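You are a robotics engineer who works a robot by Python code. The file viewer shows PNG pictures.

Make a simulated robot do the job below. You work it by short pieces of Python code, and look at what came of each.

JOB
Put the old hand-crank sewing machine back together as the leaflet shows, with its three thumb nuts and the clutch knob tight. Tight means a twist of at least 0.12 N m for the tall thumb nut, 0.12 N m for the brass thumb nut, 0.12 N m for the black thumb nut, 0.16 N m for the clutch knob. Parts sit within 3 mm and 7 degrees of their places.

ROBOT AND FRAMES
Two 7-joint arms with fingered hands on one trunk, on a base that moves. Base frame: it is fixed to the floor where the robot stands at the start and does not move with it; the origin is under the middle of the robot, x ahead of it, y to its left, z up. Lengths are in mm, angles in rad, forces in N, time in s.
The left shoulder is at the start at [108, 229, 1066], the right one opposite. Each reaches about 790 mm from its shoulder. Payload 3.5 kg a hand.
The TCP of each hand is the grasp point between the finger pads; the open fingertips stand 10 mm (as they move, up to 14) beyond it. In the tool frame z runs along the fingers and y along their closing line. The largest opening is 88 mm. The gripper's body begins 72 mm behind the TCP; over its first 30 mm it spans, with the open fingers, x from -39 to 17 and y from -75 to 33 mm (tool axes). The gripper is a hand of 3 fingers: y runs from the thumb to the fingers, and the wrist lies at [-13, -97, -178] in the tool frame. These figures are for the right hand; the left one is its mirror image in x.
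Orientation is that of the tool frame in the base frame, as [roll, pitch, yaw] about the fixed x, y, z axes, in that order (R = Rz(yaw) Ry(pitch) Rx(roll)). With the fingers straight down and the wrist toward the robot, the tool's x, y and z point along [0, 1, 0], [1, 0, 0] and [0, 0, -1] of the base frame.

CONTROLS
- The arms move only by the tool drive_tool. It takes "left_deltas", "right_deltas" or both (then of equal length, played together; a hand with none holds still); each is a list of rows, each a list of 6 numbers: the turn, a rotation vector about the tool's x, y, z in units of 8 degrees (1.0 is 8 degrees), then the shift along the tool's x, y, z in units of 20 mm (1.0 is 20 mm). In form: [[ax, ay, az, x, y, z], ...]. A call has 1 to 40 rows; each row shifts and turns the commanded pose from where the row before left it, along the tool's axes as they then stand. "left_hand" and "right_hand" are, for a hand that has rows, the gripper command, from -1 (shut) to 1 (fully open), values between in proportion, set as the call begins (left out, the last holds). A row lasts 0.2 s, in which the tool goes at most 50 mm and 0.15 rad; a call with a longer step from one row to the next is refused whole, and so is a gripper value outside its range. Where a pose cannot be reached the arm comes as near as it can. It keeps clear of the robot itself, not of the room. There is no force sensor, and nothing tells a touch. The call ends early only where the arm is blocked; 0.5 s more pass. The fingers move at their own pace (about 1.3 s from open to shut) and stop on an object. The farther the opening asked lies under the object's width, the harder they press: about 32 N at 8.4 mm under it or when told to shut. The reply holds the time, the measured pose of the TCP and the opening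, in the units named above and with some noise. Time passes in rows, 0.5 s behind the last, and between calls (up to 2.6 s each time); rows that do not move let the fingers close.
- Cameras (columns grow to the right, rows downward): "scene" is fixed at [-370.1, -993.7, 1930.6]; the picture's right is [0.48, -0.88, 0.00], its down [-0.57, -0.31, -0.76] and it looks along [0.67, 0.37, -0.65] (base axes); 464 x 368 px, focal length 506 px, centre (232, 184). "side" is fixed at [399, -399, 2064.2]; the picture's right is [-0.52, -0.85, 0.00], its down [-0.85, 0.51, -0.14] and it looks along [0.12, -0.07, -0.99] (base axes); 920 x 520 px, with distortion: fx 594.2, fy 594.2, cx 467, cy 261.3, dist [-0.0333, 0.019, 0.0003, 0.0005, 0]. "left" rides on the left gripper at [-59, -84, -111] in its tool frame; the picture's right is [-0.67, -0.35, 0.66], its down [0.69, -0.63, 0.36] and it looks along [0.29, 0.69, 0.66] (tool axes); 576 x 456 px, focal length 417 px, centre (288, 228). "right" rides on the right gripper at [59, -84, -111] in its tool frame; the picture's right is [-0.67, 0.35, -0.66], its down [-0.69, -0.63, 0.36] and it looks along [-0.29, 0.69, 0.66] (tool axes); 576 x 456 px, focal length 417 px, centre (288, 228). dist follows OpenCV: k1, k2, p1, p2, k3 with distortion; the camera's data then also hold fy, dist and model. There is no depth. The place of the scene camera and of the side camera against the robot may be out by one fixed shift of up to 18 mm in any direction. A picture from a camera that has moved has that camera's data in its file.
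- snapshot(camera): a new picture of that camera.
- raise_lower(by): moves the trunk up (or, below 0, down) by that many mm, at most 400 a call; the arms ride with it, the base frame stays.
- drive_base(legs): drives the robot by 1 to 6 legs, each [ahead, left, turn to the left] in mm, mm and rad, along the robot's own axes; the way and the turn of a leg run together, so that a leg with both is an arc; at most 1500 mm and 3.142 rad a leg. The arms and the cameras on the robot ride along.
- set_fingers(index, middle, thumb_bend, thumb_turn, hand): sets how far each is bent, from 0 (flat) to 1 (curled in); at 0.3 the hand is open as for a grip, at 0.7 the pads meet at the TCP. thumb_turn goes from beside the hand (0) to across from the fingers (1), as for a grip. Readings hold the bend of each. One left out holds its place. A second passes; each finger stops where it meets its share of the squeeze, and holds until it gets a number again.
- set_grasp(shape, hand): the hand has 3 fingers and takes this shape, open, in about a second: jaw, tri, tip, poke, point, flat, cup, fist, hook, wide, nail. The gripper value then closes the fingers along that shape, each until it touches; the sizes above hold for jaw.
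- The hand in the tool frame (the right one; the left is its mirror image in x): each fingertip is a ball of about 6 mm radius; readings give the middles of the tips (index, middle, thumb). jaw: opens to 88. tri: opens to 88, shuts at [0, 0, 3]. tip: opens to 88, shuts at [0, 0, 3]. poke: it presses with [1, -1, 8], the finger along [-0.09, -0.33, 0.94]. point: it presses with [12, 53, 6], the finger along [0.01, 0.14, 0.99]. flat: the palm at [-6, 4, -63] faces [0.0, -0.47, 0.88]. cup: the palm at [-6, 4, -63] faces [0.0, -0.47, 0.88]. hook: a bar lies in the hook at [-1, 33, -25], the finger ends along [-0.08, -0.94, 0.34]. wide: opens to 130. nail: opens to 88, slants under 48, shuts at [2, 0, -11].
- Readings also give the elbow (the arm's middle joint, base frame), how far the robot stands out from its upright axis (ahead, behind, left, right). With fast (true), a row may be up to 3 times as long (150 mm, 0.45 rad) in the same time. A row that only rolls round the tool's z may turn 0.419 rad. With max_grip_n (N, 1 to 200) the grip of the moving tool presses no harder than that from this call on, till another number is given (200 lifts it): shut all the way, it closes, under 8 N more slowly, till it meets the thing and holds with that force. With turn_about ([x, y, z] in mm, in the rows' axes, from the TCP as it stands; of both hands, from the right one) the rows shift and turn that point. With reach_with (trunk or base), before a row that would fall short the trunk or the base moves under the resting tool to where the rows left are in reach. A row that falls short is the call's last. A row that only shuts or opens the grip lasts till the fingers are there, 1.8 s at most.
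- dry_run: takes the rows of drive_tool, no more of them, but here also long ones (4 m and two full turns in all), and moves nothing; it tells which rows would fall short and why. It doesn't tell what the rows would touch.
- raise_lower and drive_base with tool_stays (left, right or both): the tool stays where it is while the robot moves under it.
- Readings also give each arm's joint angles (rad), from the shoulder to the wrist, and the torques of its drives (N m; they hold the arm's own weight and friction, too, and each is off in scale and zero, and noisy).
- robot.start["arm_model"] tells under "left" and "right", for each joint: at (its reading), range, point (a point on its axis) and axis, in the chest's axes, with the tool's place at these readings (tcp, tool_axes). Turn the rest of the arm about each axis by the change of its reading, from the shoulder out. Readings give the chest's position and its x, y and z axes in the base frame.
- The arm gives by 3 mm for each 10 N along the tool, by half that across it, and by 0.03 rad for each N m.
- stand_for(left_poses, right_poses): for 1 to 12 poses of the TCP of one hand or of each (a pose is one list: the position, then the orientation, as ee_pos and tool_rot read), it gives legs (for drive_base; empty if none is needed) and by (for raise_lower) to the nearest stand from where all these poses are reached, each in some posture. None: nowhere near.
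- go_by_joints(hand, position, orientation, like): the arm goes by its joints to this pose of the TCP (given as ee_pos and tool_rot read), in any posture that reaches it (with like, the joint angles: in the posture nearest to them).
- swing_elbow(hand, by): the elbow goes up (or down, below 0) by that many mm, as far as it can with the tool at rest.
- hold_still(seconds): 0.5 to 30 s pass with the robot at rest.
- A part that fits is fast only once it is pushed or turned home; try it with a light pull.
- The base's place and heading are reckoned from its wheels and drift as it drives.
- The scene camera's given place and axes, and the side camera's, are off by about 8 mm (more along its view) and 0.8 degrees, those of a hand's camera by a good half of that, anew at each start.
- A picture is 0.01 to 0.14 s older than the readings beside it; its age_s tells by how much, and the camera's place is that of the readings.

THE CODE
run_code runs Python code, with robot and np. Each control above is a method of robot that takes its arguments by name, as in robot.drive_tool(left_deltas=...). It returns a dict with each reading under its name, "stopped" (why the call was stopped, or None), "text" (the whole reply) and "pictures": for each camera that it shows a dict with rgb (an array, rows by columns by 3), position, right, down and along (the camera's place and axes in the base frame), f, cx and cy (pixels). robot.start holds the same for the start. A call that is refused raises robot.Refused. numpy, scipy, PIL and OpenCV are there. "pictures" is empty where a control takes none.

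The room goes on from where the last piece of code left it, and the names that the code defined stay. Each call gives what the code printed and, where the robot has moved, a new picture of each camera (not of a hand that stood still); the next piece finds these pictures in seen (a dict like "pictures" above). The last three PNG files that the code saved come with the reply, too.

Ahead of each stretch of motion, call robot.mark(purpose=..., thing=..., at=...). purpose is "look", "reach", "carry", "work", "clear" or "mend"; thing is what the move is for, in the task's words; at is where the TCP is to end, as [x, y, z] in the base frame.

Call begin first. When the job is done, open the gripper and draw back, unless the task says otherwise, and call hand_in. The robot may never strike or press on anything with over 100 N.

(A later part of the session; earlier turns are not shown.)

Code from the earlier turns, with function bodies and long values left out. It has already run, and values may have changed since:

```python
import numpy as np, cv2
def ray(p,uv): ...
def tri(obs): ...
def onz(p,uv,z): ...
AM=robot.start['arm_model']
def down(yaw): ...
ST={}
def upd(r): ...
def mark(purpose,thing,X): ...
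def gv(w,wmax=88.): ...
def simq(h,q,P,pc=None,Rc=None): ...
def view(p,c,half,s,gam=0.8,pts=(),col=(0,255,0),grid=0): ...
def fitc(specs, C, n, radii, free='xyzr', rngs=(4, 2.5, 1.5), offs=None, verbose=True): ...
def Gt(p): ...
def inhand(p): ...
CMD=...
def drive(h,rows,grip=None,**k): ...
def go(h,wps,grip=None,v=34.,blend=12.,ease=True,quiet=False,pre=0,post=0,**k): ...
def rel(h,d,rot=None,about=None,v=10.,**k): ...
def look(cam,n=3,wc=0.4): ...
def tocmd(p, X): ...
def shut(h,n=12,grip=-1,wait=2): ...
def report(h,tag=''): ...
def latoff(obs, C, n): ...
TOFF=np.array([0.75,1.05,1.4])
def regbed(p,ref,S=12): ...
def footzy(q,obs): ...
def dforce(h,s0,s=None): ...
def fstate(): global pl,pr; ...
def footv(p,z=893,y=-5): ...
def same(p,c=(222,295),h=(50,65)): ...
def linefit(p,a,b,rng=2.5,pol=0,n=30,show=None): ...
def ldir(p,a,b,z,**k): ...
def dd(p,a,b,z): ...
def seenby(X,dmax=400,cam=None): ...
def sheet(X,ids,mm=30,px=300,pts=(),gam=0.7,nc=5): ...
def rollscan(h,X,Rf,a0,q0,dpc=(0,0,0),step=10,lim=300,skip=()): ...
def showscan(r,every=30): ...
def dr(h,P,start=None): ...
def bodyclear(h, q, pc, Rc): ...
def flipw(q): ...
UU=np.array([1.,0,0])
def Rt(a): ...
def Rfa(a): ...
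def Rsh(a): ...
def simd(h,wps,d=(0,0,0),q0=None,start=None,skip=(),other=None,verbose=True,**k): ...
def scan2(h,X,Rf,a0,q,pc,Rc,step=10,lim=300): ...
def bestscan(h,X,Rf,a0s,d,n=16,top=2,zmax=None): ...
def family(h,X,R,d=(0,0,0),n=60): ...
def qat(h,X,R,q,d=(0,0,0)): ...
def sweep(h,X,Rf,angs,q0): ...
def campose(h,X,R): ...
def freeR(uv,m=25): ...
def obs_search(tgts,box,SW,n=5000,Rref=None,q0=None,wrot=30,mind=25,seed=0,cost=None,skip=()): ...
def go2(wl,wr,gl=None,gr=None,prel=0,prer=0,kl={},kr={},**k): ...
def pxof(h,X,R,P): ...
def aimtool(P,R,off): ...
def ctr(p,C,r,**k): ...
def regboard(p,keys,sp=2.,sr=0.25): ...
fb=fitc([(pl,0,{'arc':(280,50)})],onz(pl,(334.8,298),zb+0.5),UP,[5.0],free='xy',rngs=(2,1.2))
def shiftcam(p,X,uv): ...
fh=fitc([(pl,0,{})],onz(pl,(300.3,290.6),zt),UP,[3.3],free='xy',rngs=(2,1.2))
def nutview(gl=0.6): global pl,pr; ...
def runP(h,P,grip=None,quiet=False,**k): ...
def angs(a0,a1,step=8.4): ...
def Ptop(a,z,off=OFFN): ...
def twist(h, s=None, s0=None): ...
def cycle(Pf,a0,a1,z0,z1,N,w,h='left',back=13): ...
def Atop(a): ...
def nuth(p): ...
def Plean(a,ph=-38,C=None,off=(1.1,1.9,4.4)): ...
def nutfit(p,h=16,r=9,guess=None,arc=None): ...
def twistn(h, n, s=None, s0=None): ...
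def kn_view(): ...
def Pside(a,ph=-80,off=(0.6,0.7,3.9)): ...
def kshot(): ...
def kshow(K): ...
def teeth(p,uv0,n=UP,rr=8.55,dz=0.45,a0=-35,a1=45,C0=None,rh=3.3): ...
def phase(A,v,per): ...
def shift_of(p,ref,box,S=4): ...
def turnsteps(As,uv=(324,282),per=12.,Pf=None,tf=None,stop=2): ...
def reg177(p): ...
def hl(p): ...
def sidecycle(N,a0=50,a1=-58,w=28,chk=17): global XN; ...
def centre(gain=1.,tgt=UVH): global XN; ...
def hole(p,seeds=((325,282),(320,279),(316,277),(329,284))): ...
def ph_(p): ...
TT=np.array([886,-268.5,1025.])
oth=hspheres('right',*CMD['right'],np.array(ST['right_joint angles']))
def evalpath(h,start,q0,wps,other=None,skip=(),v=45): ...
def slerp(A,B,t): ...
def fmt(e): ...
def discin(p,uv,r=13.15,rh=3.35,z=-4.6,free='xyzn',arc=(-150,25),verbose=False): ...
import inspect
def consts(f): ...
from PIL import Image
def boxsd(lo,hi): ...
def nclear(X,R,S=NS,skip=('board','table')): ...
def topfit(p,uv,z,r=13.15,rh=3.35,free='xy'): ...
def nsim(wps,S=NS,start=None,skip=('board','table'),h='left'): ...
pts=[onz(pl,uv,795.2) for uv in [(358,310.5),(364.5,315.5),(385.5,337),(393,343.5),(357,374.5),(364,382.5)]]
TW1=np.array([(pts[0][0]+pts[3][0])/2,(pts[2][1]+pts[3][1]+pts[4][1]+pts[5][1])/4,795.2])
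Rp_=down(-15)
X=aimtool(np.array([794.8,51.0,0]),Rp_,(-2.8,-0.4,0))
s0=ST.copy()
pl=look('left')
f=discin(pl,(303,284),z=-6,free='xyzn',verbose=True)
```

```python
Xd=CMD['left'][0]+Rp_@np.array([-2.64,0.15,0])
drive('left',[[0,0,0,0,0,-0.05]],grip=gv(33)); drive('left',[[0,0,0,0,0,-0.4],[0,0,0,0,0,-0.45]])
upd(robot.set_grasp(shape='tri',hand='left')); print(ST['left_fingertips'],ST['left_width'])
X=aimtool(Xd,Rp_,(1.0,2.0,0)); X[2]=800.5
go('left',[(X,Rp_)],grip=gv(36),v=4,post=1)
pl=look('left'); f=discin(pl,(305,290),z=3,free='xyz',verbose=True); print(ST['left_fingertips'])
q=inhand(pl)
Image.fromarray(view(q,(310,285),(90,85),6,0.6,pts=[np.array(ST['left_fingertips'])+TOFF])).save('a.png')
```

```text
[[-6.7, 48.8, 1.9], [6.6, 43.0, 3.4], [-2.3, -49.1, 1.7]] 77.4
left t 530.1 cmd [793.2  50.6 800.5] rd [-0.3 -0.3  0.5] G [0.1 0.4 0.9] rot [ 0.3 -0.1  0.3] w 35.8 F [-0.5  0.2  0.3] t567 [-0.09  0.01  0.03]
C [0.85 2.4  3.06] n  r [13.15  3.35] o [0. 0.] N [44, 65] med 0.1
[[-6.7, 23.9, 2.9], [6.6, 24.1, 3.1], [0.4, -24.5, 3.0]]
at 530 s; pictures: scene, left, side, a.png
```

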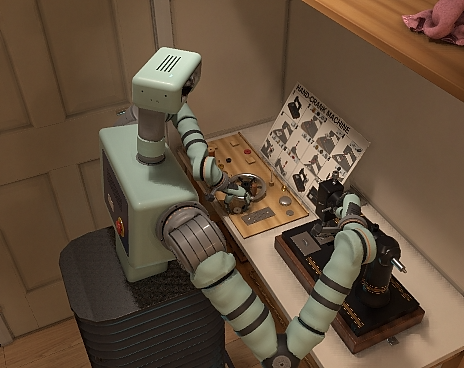

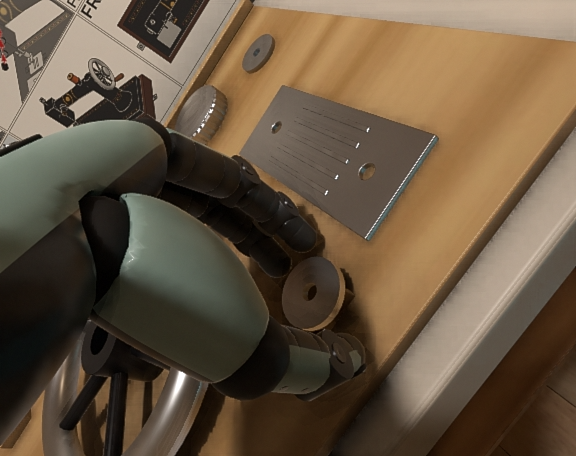

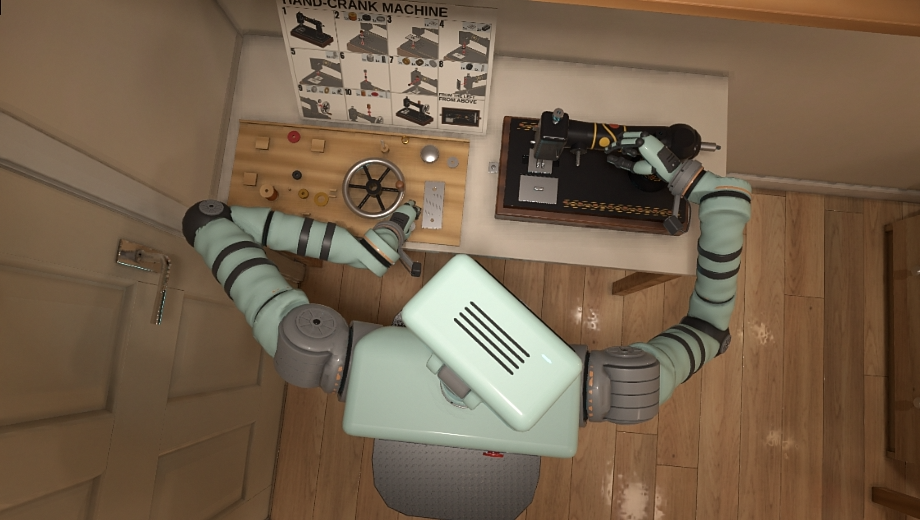

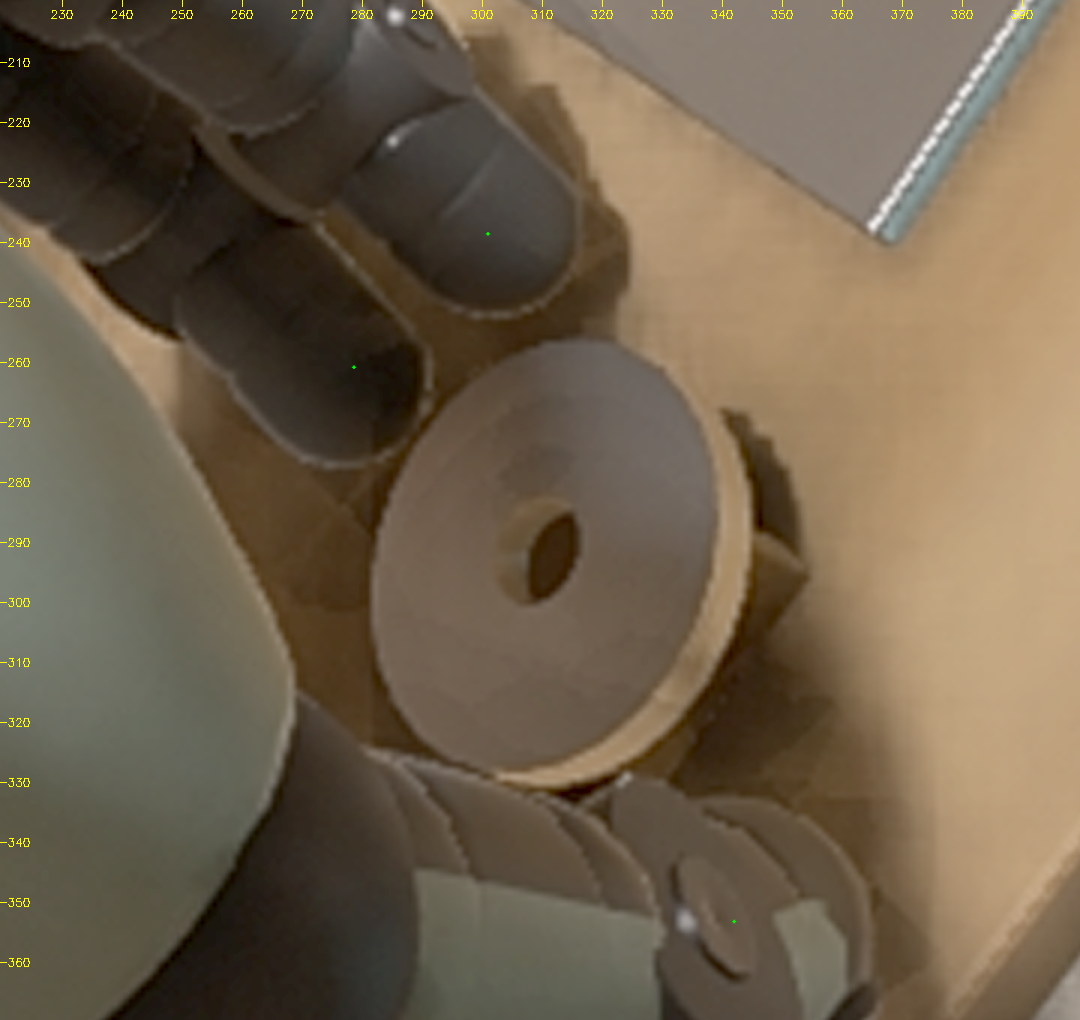

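```python
shut('left',7)
pl=look('left'); f=discin(pl,(309,291),z=3,free='xyzn',verbose=True)
drive('left',[[0,0,0,0,0,-0.3],[0,0,0,0,0,-0.5],[0,0,0,0,0,-0.5]]); report('left')
pl=look('left'); f=discin(pl,(309,291),z=3,free='xyzn',verbose=True); print(ST['left_fingertips'])
q=inhand(pl)
Image.fromarray(view(q,(310,285),(90,85),6,0.6,pts=[np.array(ST['left_fingertips'])+TOFF])).save('a.png')
```

```text
width 18.5 [[-6.4, 15.0, 4.4], [7.4, 13.7, 2.3], [0.0, -15.3, 3.1]] t 531.6
C [-0.93  1.26  2.56] n [0.034, -0.031, 0.999] r [13.15  3.35] o [0. 0.] N [34, 64] med 0.09
left t 532.7 cmd [793.2  50.6 826.5] rd [-0.1 -0.7 -0.1] G [ 0.4 -0.5  0.5] rot [ 0.2  0.1 -0.2] w 18.0 F [-1.6  0.7  1.9] t567 [-0.16  0.    0.04]
C [-0.96  0.55  2.36] n [0.056, -0.021, 0.998] r [13.15  3.35] o [0. 0.] N [32, 63] med 0.09
[[-6.4, 15.0, 4.4], [7.4, 13.7, 2.3], [0.0, -15.3, 3.1]]
at 533 s; pictures: scene, left, side, a.png
```

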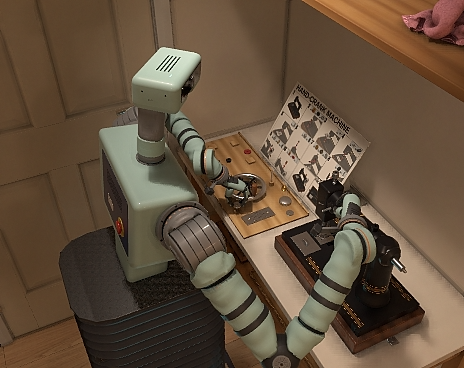

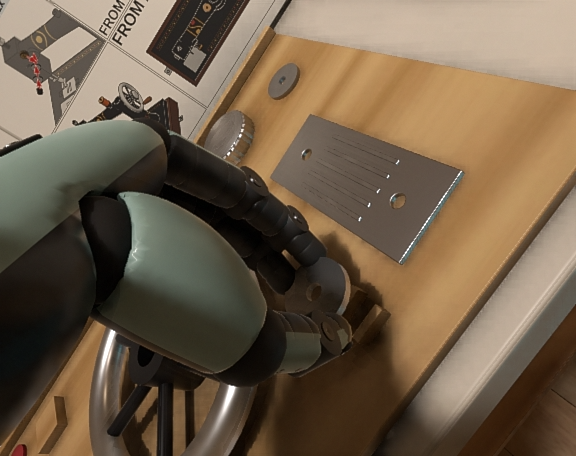

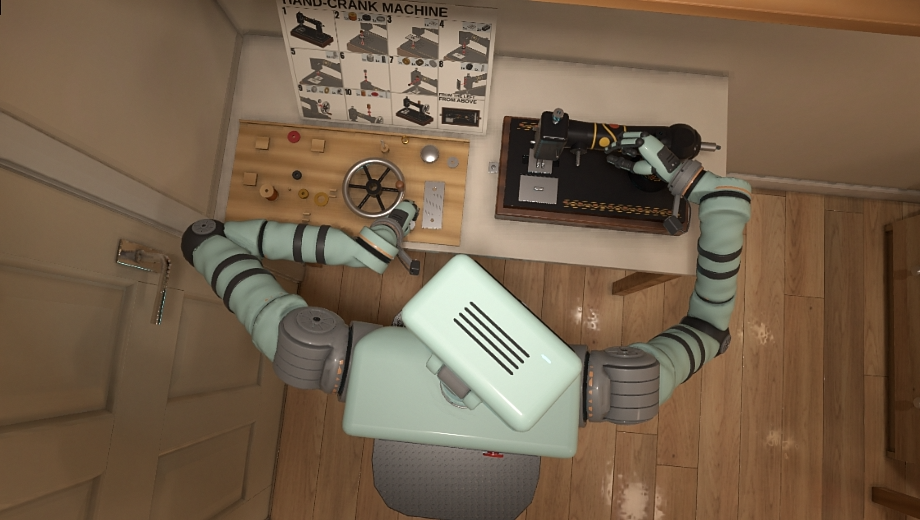

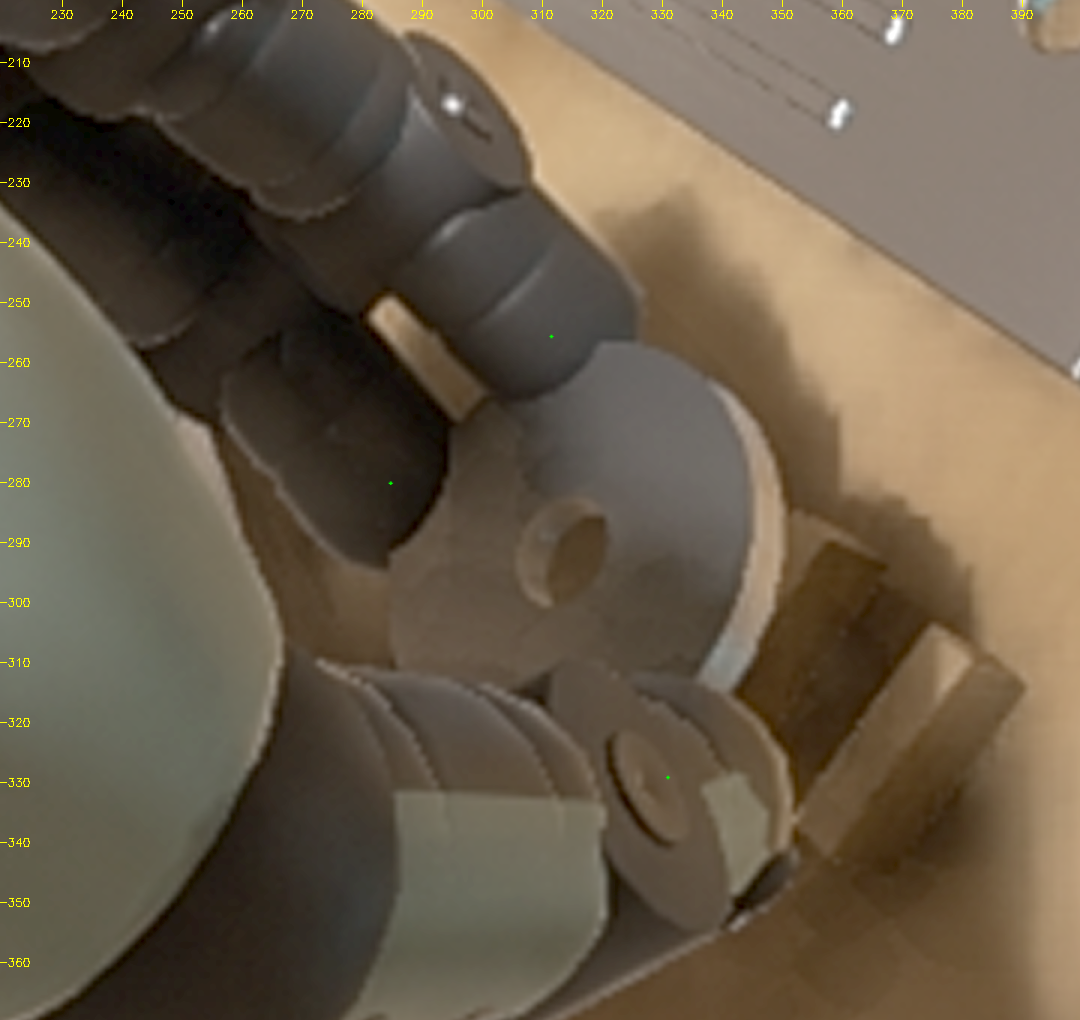

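```python
pa=pl
upd(robot.hold_still(seconds=2.0))
pl=look('left'); f=discin(pl,(313,291),z=2.4,free='xyzn',verbose=True); print(ST['left_fingertips'],ST['left_width'])
for p in (pa,pl): discin(p,(313,291),z=2.4,free='xyn',verbose=True)
a=view(pa,(315,290),(50,50),8,0.6); b=view(pl,(315,290),(50,50),8,0.6)
Image.fromarray(np.hstack([a,b,np.clip(128+3*(a.astype(int)-b),0,255).astype(np.uint8)])).save('a.png')
```

```text
C [-1.34  0.46  2.24] n [0.055, -0.022, 0.998] r [13.15  3.35] o [0. 0.] N [32, 55] med 0.08
[[-6.4, 15.0, 4.4], [7.4, 13.7, 2.3], [0.0, -15.3, 3.1]] 18.0
C [-0.95  0.58  2.4 ] n [0.057, -0.02, 0.998] r [13.15  3.35] o [0. 0.] N [32, 64] med 0.08
C [-1.27  0.59  2.4 ] n [0.054, -0.018, 0.998] r [13.15  3.35] o [0. 0.] N [34, 55] med 0.08
at 535 s; pictures: scene, side
```

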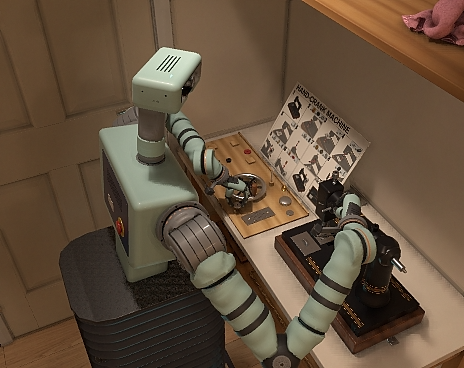

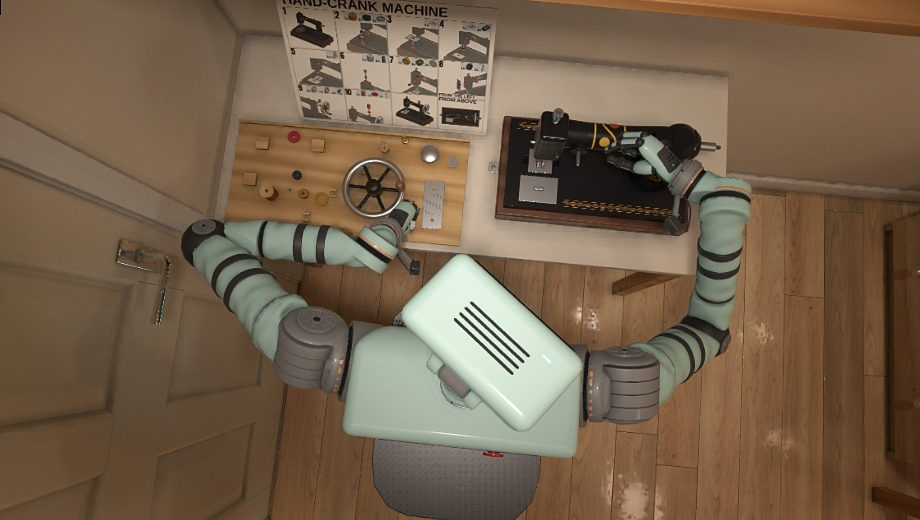

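View a.png

```text
The path a.png is not an absolute path, it should start with `/`. Maybe you meant /a.png?
```

```python
Image.fromarray(np.hstack([a,b,np.clip(128+3*(a.astype(int)-b),0,255).astype(np.uint8)])).save('b.png')
DOFF=np.array([-1.2,0.6,5.4])
Xe=aimtool(TT+np.array([-16,0,0]),Rt(120),DOFF); print(Xe)
wps=[((815,35,870),down(-25)),((860,-60,965),down(-60)),((850,-140,1020),slerp(down(-80),Rt(120),0.15)),(TT+np.array([-58,25,0]),slerp(down(-80),Rt(120),0.8)),(TT+np.array([-42,2,0]),Rt(120)),(Xe,Rt(120))]
r=simd('left',wps,other=oth)
```

```text
[ 864.6  -268.58 1026.34]
left rows 29 err 0.2 dq 0.72 m 0.03 min|q6| 1.89 q [ 1.48  0.14 -1.37  1.97  0.65 -1.89  0.12] elb [ 812.   67. 1080.] 
    clear [(34.0, 'fplate', 0, 0), (4.8, 'tstud', 0, 28)] other 49
at 535 s; pictures: none, as the robot has not moved
```

```python
tail=[(TT+np.array([-58,25,0]),slerp(down(-80),Rt(120),0.8)),(TT+np.array([-42,2,0]),Rt(120)),(Xe,Rt(120))]
for w1,w2 in [(((850,30,890),down(-35)),((880,-50,980),down(-62))),(((870,20,900),down(-40)),((885,-60,1000),down(-68))),(((880,10,920),down(-48)),None),(((850,20,920),down(-55)),None)]:
    wps=[w1]+([w2] if w2 else [])+[((850,-135,1022),slerp(down(-80),Rt(120),0.15))]+tail
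    simd('left',wps,other=oth)
```

```text
left rows 29 err 0.2 dq 0.58 m 0.03 min|q6| 1.75 q [ 1.64  0.16 -1.46  1.97  0.73 -1.87  0.28] elb [ 820.   61. 1124.] 
    clear [(32.6, 'fplate', 0, 0), (34.9, 'crank', 2, 1), (4.8, 'tstud', 0, 28)] other 49
left rows 30 err 0.2 dq 0.53 m 0.03 min|q6| 1.65 q [ 1.67  0.17 -1.49  1.97  0.75 -1.87  0.32] elb [ 821.   59. 1135.] 
    clear [(31.9, 'fplate', 0, 0), (34.5, 'crank', 2, 1), (4.8, 'tstud', 0, 29)] other 49
left rows 29 err 0.2 dq 0.57 m 0.03 min|q6| 1.67 q [ 1.65  0.16 -1.47  1.97  0.74 -1.87  0.3 ] elb [ 820.   60. 1129.] 
    clear [(31.8, 'fplate', 0, 0), (36.1, 'crank', 2, 1), (4.8, 'tstud', 0, 28)] other 49
left rows 29 err 0.2 dq 0.66 m 0.03 min|q6| 1.75 q [ 1.61  0.16 -1.45  1.97  0.71 -1.88  0.25] elb [ 819.   62. 1117.] 
    clear [(31.5, 'fplate', 0, 0), (37.2, 'wheel', 0, 1), (4.8, 'tstud', 0, 28)] other 49
at 535 s; pictures: none, as the robot has not moved
```

```python
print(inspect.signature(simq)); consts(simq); print(AM['left']['range'] if 'range' in AM['left'] else AM['left'].keys())
wps=[((870,20,900),down(-40)),((885,-60,1000),down(-68)),((850,-135,1022),slerp(down(-80),Rt(120),0.15))]+tail
r=simd('left',wps,other=oth); print(type(r), [type(x) for x in r] if isinstance(r,tuple) else '')
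print(ST['left_joint angles'])
```

```text
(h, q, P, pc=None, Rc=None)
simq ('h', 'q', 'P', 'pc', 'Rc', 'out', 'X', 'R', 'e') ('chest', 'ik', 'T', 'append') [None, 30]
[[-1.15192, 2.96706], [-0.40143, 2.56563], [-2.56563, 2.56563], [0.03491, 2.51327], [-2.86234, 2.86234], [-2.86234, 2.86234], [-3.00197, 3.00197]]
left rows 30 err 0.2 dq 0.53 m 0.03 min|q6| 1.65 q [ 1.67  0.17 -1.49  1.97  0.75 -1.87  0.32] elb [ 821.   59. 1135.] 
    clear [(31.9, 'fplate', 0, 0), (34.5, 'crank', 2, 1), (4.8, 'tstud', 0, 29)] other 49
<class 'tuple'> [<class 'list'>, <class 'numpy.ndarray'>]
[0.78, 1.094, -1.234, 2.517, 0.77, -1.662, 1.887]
at 535 s; pictures: none, as the robot has not moved
```

```python
print(r[1] if r[1].ndim==2 else np.array([x[0] for x in r[0]]))
```

```text
[[ 0.32  0.8  -0.7   2.48  0.84 -1.82  1.43]
 [ 0.39  0.82 -0.68  2.46  0.92 -1.8   1.37]
 [ 0.48  0.84 -0.65  2.43  1.04 -1.75  1.27]
 [ 0.56  0.86 -0.63  2.38  1.15 -1.7   1.16]
 [ 0.65  0.86 -0.61  2.31  1.27 -1.66  1.04]
 [ 0.73  0.85 -0.61  2.27  1.37 -1.65  0.95]
 [ 0.82  0.84 -0.61  2.24  1.47 -1.66  0.89]
 [ 0.9   0.81 -0.62  2.2   1.57 -1.68  0.83]
 [ 0.99  0.78 -0.63  2.14  1.67 -1.69  0.76]
 [ 1.07  0.75 -0.63  2.08  1.76 -1.71  0.68]
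 [ 1.13  0.7  -0.66  2.08  1.77 -1.73  0.66]
 [ 1.18  0.65 -0.7   2.09  1.75 -1.75  0.65]
 [ 1.23  0.6  -0.74  2.09  1.74 -1.78  0.64]
 [ 1.28  0.55 -0.78  2.09  1.72 -1.8   0.63]
 [ 1.32  0.51 -0.82  2.11  1.66 -1.83  0.63]
 [ 1.34  0.48 -0.86  2.12  1.6  -1.86  0.63]
 [ 1.37  0.45 -0.9   2.13  1.53 -1.89  0.63]
 [ 1.4   0.41 -0.95  2.14  1.47 -1.93  0.63]
 [ 1.43  0.37 -1.    2.15  1.41 -1.96  0.62]
 [ 1.45  0.34 -1.04  2.15  1.35 -1.99  0.61]
 [ 1.47  0.3  -1.09  2.14  1.29 -2.02  0.6 ]
 [ 1.49  0.26 -1.14  2.13  1.23 -2.04  0.58]
 [ 1.51  0.23 -1.19  2.12  1.16 -2.06  0.56]
 [ 1.54  0.19 -1.24  2.11  1.1  -2.07  0.53]
 [ 1.56  0.16 -1.29  2.09  1.03 -2.08  0.5 ]
 [ 1.58  0.15 -1.35  2.07  0.96 -2.05  0.46]
 [ 1.61  0.15 -1.4   2.05  0.88 -2.02  0.41]
 [ 1.64  0.14 -1.46  2.02  0.8  -1.98  0.37]
 [ 1.66  0.15 -1.48  1.99  0.76 -1.92  0.33]
 [ 1.67  0.17 -1.49  1.97  0.75 -1.87  0.32]]
at 535 s; pictures: none, as the robot has not moved
```

```python
wps=[((850,5,860),down(-30)),((885,-60,990),down(-62)),((850,-135,1022),slerp(down(-80),Rt(120),0.15))]+tail
r=simd('left',wps,other=oth); print(r[1][:3])
mark('carry','tension disc',Xe)
go('left',wps,v=30)
pl=look('left'); pr=look('right')
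print(ST['left_width'],ST['left_fingertips'],pl['id'],pr['id'])
Image.fromarray(np.hstack([view(pl,(340,290),(110,100),4),view(pr,(130,345),(110,100),4)])).save('a.png')
```

```text
left rows 29 err 0.2 dq 0.31 m 0.03 min|q6| 1.5 q [ 1.78  0.17 -1.55  1.97  0.79 -1.84  0.41] elb [ 820.   51. 1165.] 
    clear [(29.6, 'fplate', 0, 0), (4.8, 'tstud', 0, 28)] other 49
[[ 0.53  0.96 -0.92  2.48  0.83 -1.74  1.63]
 [ 0.6   0.94 -0.92  2.44  0.89 -1.7   1.56]
 [ 0.7   0.92 -0.91  2.37  0.98 -1.63  1.43]]
left t 542.4 cmd [ 864.6 -268.6 1026.3] rd [-0.2  0.5  0.3] G [-0.2  0.4 -0. ] rot [-0. -0. -0.] w 17.6 F [ 0.1  0.1 -0.4] t567 [-0.07 -0.   -0.01]
     elb [ 813.   36. 1215.] q [ 1.95  0.17 -1.66  1.99  0.86 -1.79  0.57]
17.6 [[-7.0, 14.7, 3.4], [6.9, 13.4, 3.4], [0.0, -15.3, 3.1]] 328 329
at 542 s; pictures: scene, left, side, a.png
```

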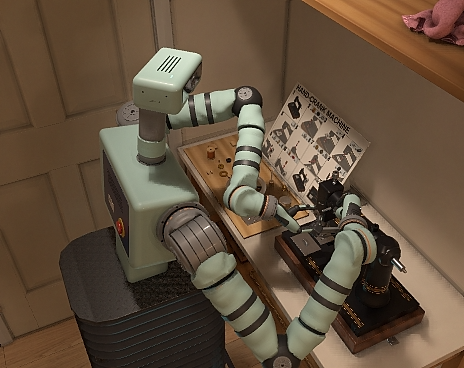

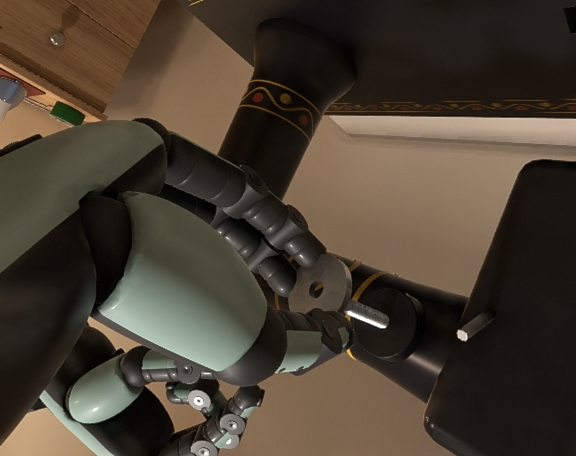

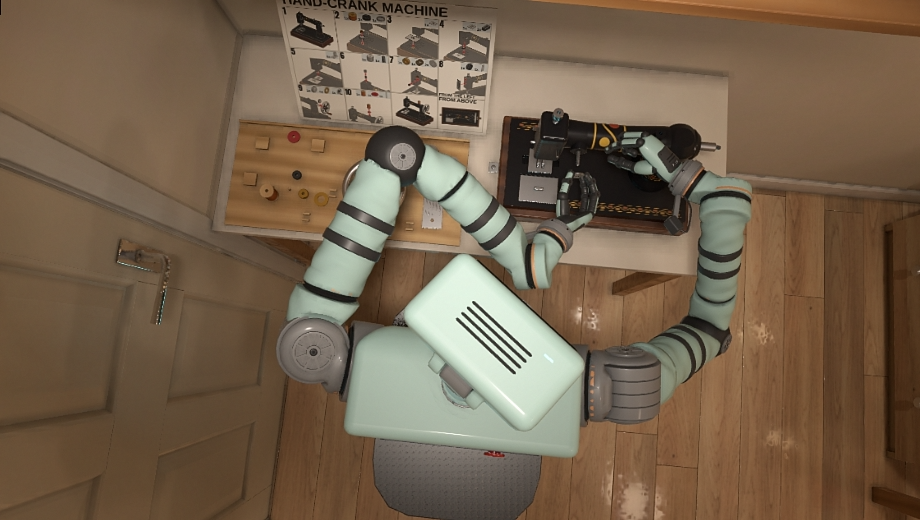

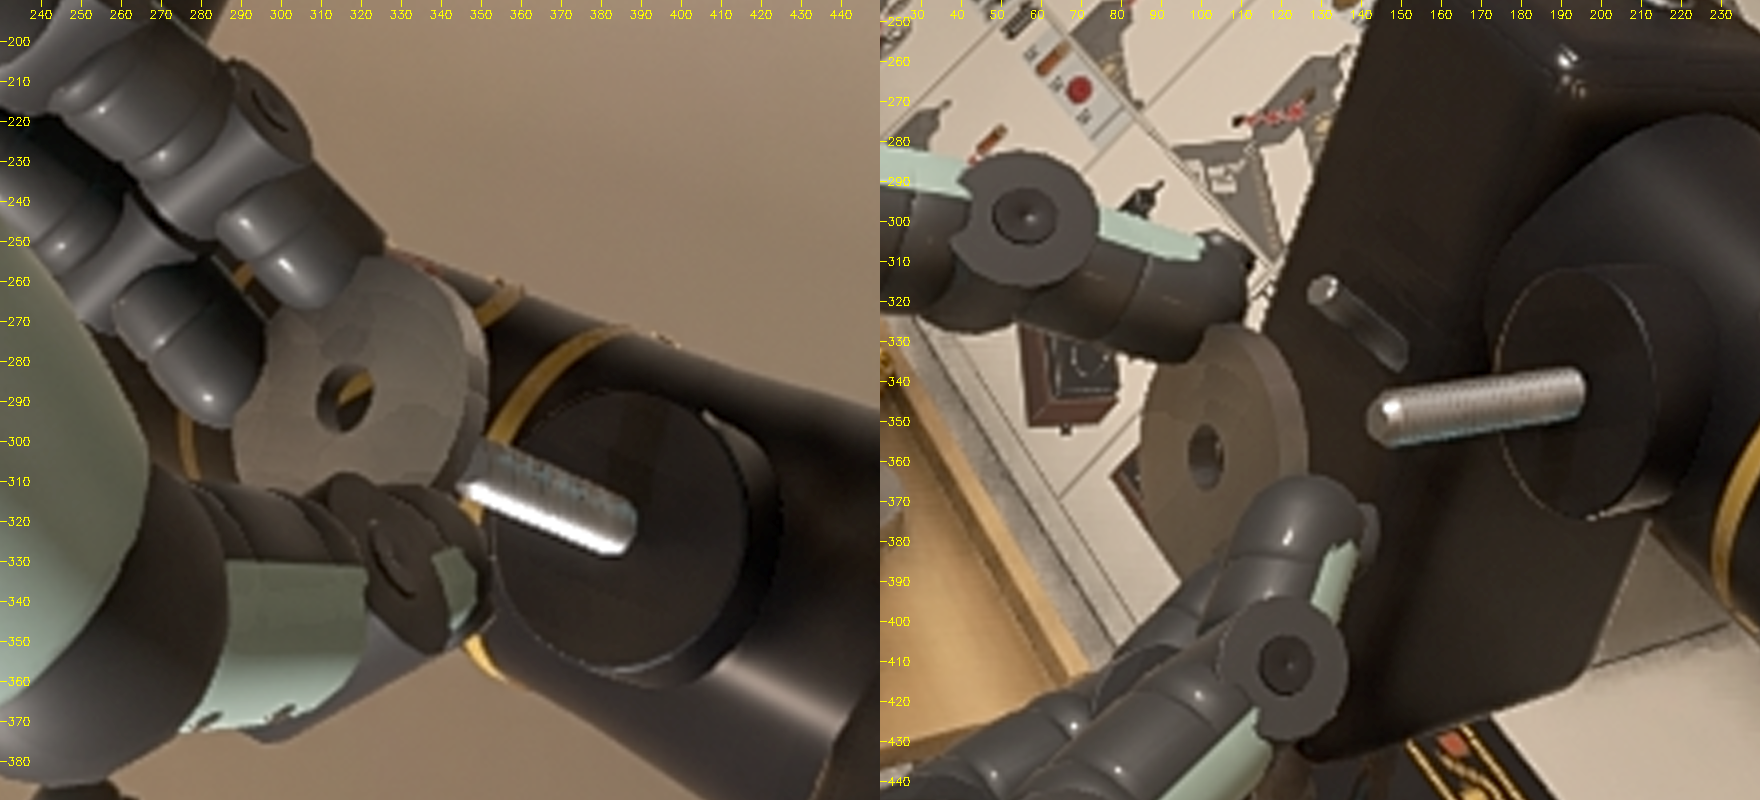

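```python
Xg,Rg=Gt(pl)
fd=discin(pl,(315.7,289.5),z=2.4,free='xyzn',verbose=True); fdd=[x for x in fd if 'rings' in x][0]
Cd=Xg+Rg@fdd['C']; nd=Rg@fdd['n']; print('disc',Cd,nd)
pr2=shiftcam(pr,Cd,(101.3,358.8)); print('shift',pr2['position']-pr['position'])
fb=fitc([(pl,0,{}),(pr2,0,{})],np.array([912.5,-268.5,1025]),UU,[15.0],free='xyzr',rngs=(5,3,1.5))
fh=fitc([(pl,1,{}),(pr2,1,{})],Cd,nd,[13.15,3.35],free='xyz',rngs=(2,1.2))
print('base',tri([(pl,(382.3,321.3)),(pr2,(192.5,343.5))]))
Image.fromarray(np.hstack([view(pl,(355,305),(75,65),6,0.6,pts=[fb['rings'][0],fh['rings'][1],[fb['C']-UU*s for s in range(0,46,3)]]),view(pr2,(150,345),(75,65),6,0.6,pts=[fb['rings'][0],fh['rings'][1],[fb['C']-UU*s for s in range(0,46,3)]])])).save('a.png')
```

```text
C [0.27 4.73 7.89] n [0.07, -0.033, 0.997] r [13.15  3.35] o [0. 0.] N [28, 72] med 0.17
disc [ 872.39 -272.55 1024.28] [ 1.   -0.01  0.08]
Traceback (most recent call last):
  File "code334", line 4, in <module>
    pr2=shiftcam(pr,Cd,(101.3,358.8)); print('shift',pr2['position']-pr['position'])
                                                     ~~~^^^^^^^^^^^^
TypeError: tuple indices must be integers or slices, not str
at 542 s; pictures: none, as the robot has not moved
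```

```python
def D_(fd): return [x for x in fd if 'rings' in x][0]
fdd=D_(discin(pl,(315.7,289.5),z=2.3,free='xyn',verbose=True))
Cd=Xg+Rg@fdd['C']; nd=Rg@fdd['n']; print('disc',Cd,nd)
pr2,e=shiftcam(pr,Cd,(101.3,358.8)); print('shift',e)
fb=fitc([(pl,0,{}),(pr2,0,{})],np.array([912.5,-268.5,1025]),UU,[15.0],free='xyzr',rngs=(5,3,1.5))
fh=fitc([(pl,1,{}),(pr2,1,{})],Cd,nd,[13.15,3.35],free='xyz',rngs=(2,1.2))
print('base',tri([(pl,(382.3,321.3)),(pr2,(192.5,343.5))]))
Image.fromarray(np.hstack([view(pl,(355,305),(75,65),6,0.6,pts=[fb['rings'][0],fh['rings'][1],[fb['C']-UU*s for s in range(0,46,3)]]),view(pr2,(150,345),(75,65),6,0.6,pts=[fb['rings'][0],fh['rings'][1],[fb['C']-UU*s for s in range(0,46,3)]])])).save('a.png')
```

```text
C [-2.3   0.51  2.3 ] n [-0.002, -0.068, 0.998] r [13.15  3.35] o [0. 0.] N [34, 70] med 0.27
disc [ 866.8  -267.62 1024.17] [1.   0.06 0.03]
shift [-1.29  0.61 -0.36]
C [ 913.11 -268.66 1025.6 ] n  r [15.09] o  N [35, 70] med 0.33
C [ 866.72 -267.55 1024.1 ] n  r [13.15  3.35] o [0. 0.] N [65, 70] med 0.16
base (array([ 914.09, -268.19, 1025.01]), array([0.57, 0.57]))
at 542 s; pictures: a.png
```

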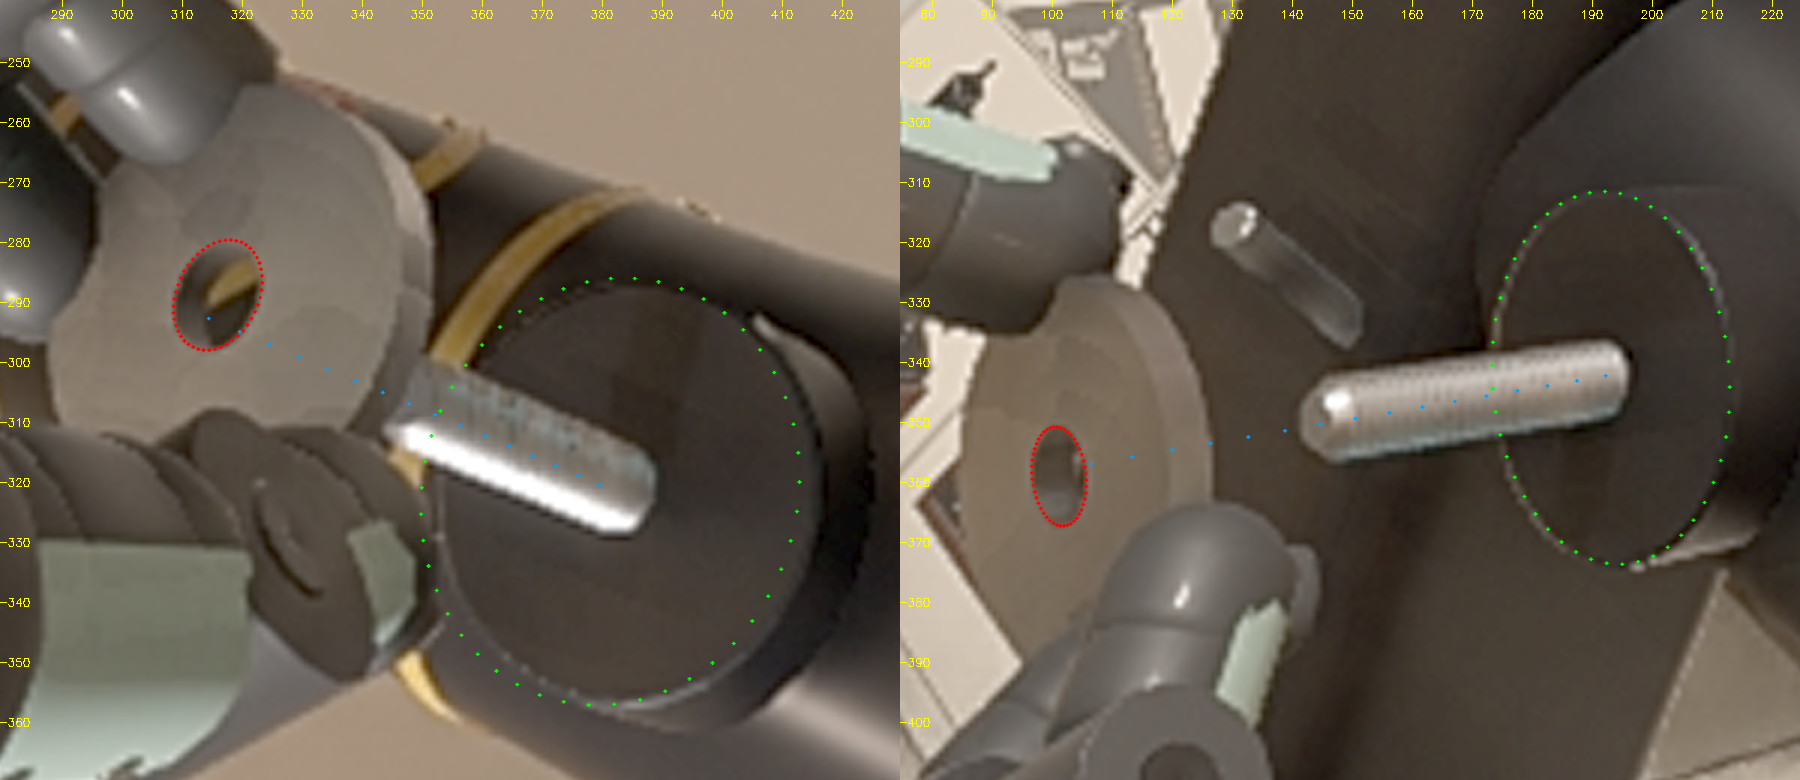

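```python
def axis2(obs):
    # obs: [(p,uv_a,uv_b)] image lines of the same 3D axis -> point at u=886 and direction
    Ns=[];ds=[]
    for p,a,b in obs:
        o,d1=ray(p,a);_,d2=ray(p,b);n=np.cross(d1,d2);n/=np.linalg.norm(n);Ns.append(n);ds.append(n@o)
    return np.array(Ns),np.array(ds)
def axat(Ns,ds,k,val):
    A=np.vstack([Ns,np.eye(3)[k]*10]);return np.linalg.lstsq(A,np.r_[ds,val*10],rcond=None)[0]
print(linefit(pl,(352,300),(382,312.3)),linefit(pl,(349,315),(378,327.5)))
print(linefit(pr,(150,341.6),(190,336.5)),linefit(pr,(151,356.2),(191,350.4)))
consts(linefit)
Ns,ds=axis2([(pl,(346.5,305.8),(382,320.8)),(pr2,(148,349.25),(193,343.15))])
for u in (867,886,900,914): print(axat(Ns,ds,0,u))
print(Ns)
fd2=fitc([(pl,0,{'arc':(-150,25)}),(pl,1,{}),(pr2,0,{}),(pr2,1,{})],Cd,nd,[13.15,3.35],free='xyzn',rngs=(2,1.2))
```

```text
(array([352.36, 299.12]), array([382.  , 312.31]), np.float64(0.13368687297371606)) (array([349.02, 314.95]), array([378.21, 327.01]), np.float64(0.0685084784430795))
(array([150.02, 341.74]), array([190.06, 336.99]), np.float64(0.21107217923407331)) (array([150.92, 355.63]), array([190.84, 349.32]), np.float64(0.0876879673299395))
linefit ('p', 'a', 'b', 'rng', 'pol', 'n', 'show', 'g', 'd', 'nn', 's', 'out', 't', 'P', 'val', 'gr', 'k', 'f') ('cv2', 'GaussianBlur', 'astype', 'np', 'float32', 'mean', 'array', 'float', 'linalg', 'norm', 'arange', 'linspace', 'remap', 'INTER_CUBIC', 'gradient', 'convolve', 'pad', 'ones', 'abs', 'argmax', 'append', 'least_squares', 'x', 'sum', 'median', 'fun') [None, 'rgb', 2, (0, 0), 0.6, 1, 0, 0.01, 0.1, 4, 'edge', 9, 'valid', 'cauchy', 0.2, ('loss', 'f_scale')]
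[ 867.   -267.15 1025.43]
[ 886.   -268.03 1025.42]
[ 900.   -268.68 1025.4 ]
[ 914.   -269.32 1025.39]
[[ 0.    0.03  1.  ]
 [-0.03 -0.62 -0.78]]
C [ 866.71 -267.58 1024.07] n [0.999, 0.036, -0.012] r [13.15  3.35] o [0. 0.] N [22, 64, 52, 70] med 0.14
at 542 s; pictures: none, as the robot has not moved
```

```python
Ns,ds=axis2([(pl,(350.7,307.0),(380.1,319.7)),(pr2,(150.5,348.7),(190.45,343.15))])
print([axat(Ns,ds,0,u) for u in (886,900,914)])
rel('left',(14,-0.9,1.3),rot=(0,0,-2.0),about=Cd,v=6)
pl=look('left'); pr=look('right'); s0=ST.copy()
Xg,Rg=Gt(pl)
fdd=D_(discin(pl,(315.7,289.5),z=2.3,free='xyn',verbose=True)); Cd=Xg+Rg@fdd['C']
Image.fromarray(np.hstack([view(pl,(335,298),(60,55),7,0.6),view(pr,(145,350),(60,55),7,0.6)])).save('a.png')
```

```text
[array([ 886.  , -267.61, 1025.19]), array([ 900.  , -268.25, 1025.22]), array([ 914.  , -268.89, 1025.26])]
left t 543.7 cmd [ 878.6 -269.4 1027.6] rd [0.9 0.5 0.5] G [0.4 0.1 0.1] rot [0.1 0.1 0.1] w 17.6 F [ 0.2  0.3 -0.1] t567 [-0.01  0.07 -0.03]
C [-2.33  0.49  2.3 ] n [0.001, -0.066, 0.998] r [13.15  3.35] o [0. 0.] N [33, 70] med 0.18
at 544 s; pictures: scene, left, side, a.png
```

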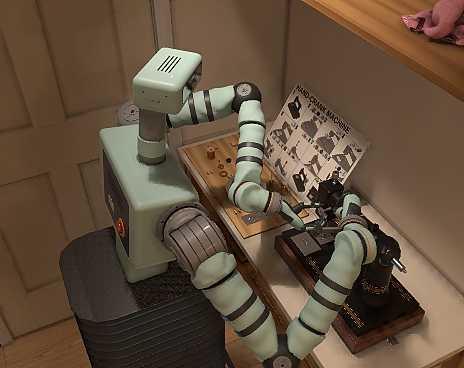

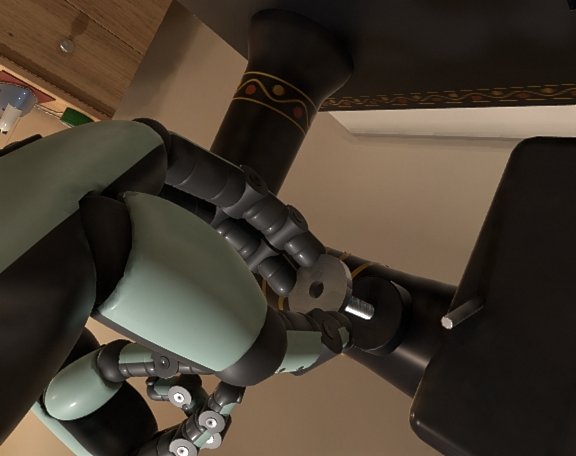

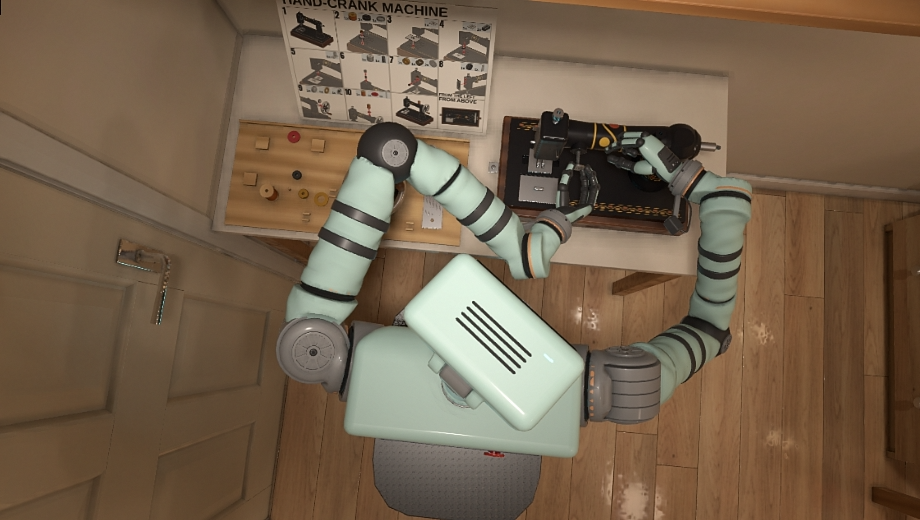

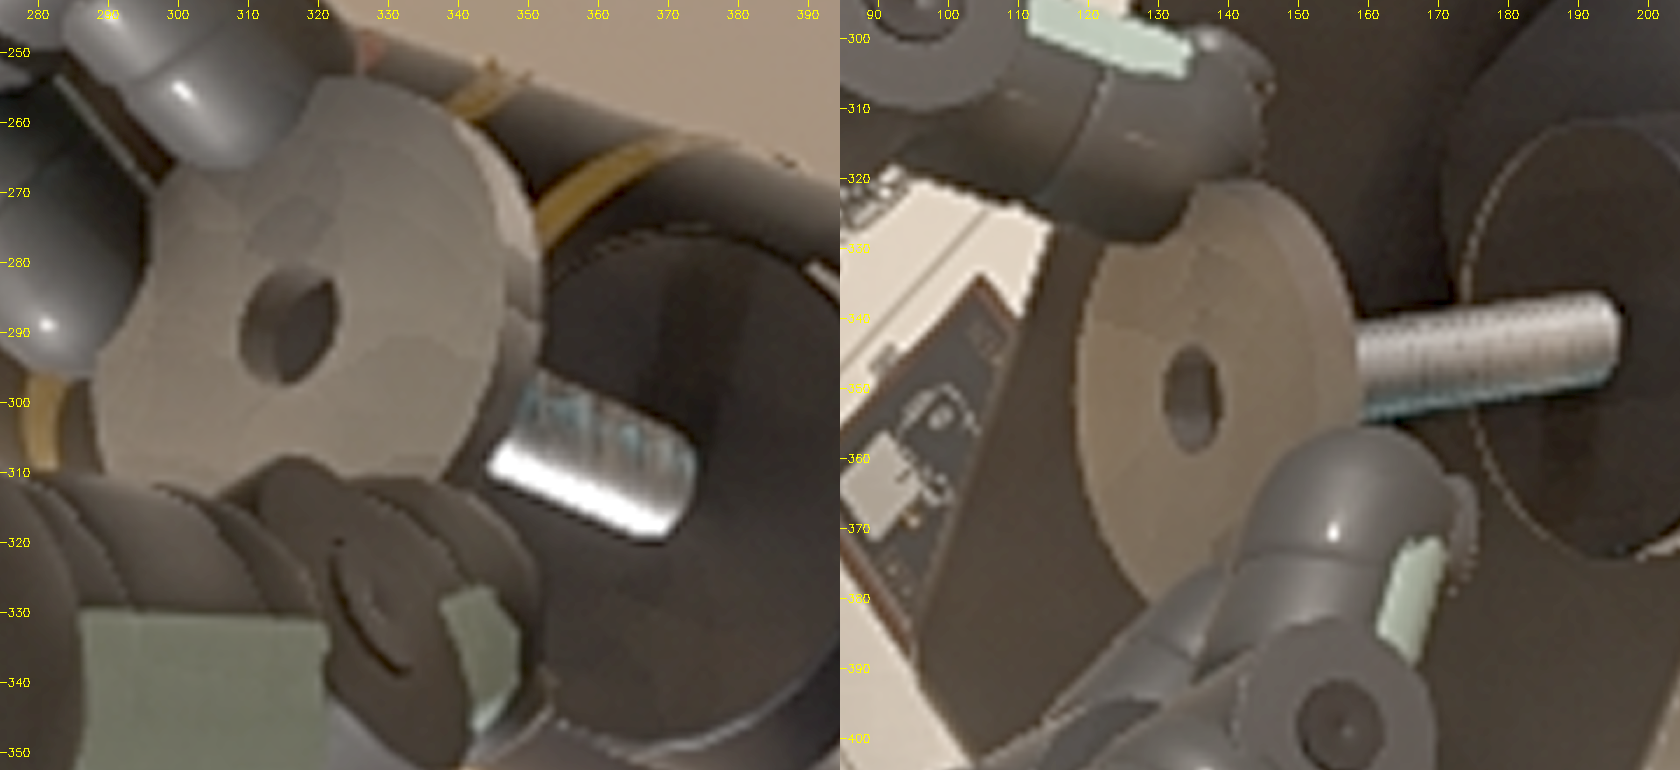

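```python
US=np.array([1,-0.009,0]); 
rel('left',US*7,v=2.0); print(dforce('left',s0))
pl=look('left'); pr=look('right')
fdd=D_(discin(pl,(315.7,289.5),z=2.3,free='xyn',verbose=True))
Image.fromarray(np.hstack([view(pl,(335,298),(60,55),7,0.6),view(pr,(145,350),(60,55),7,0.6)])).save('a.png')
```

```text
left t 545.3 cmd [ 885.6 -269.5 1027.6] rd [ 1.4  0.2 -0.7] G [ 2.  -0.6 -0.4] rot [0.1 0.1 0.1] w 18.6 F [-0.   1.4  0.5] t567 [-0.15  0.08  0.05]
     elb [ 817.   49. 1220.] q [ 1.97  0.22 -1.69  1.96  0.78 -1.64  0.51]
[-0.7  1.4  0.7]
C [-1.93  0.62  2.3 ] n [-0.024, -0.02, 1.0] r [13.15  3.35] o [0. 0.] N [31, 63] med 0.13
at 545 s; pictures: scene, left, side, a.png
```

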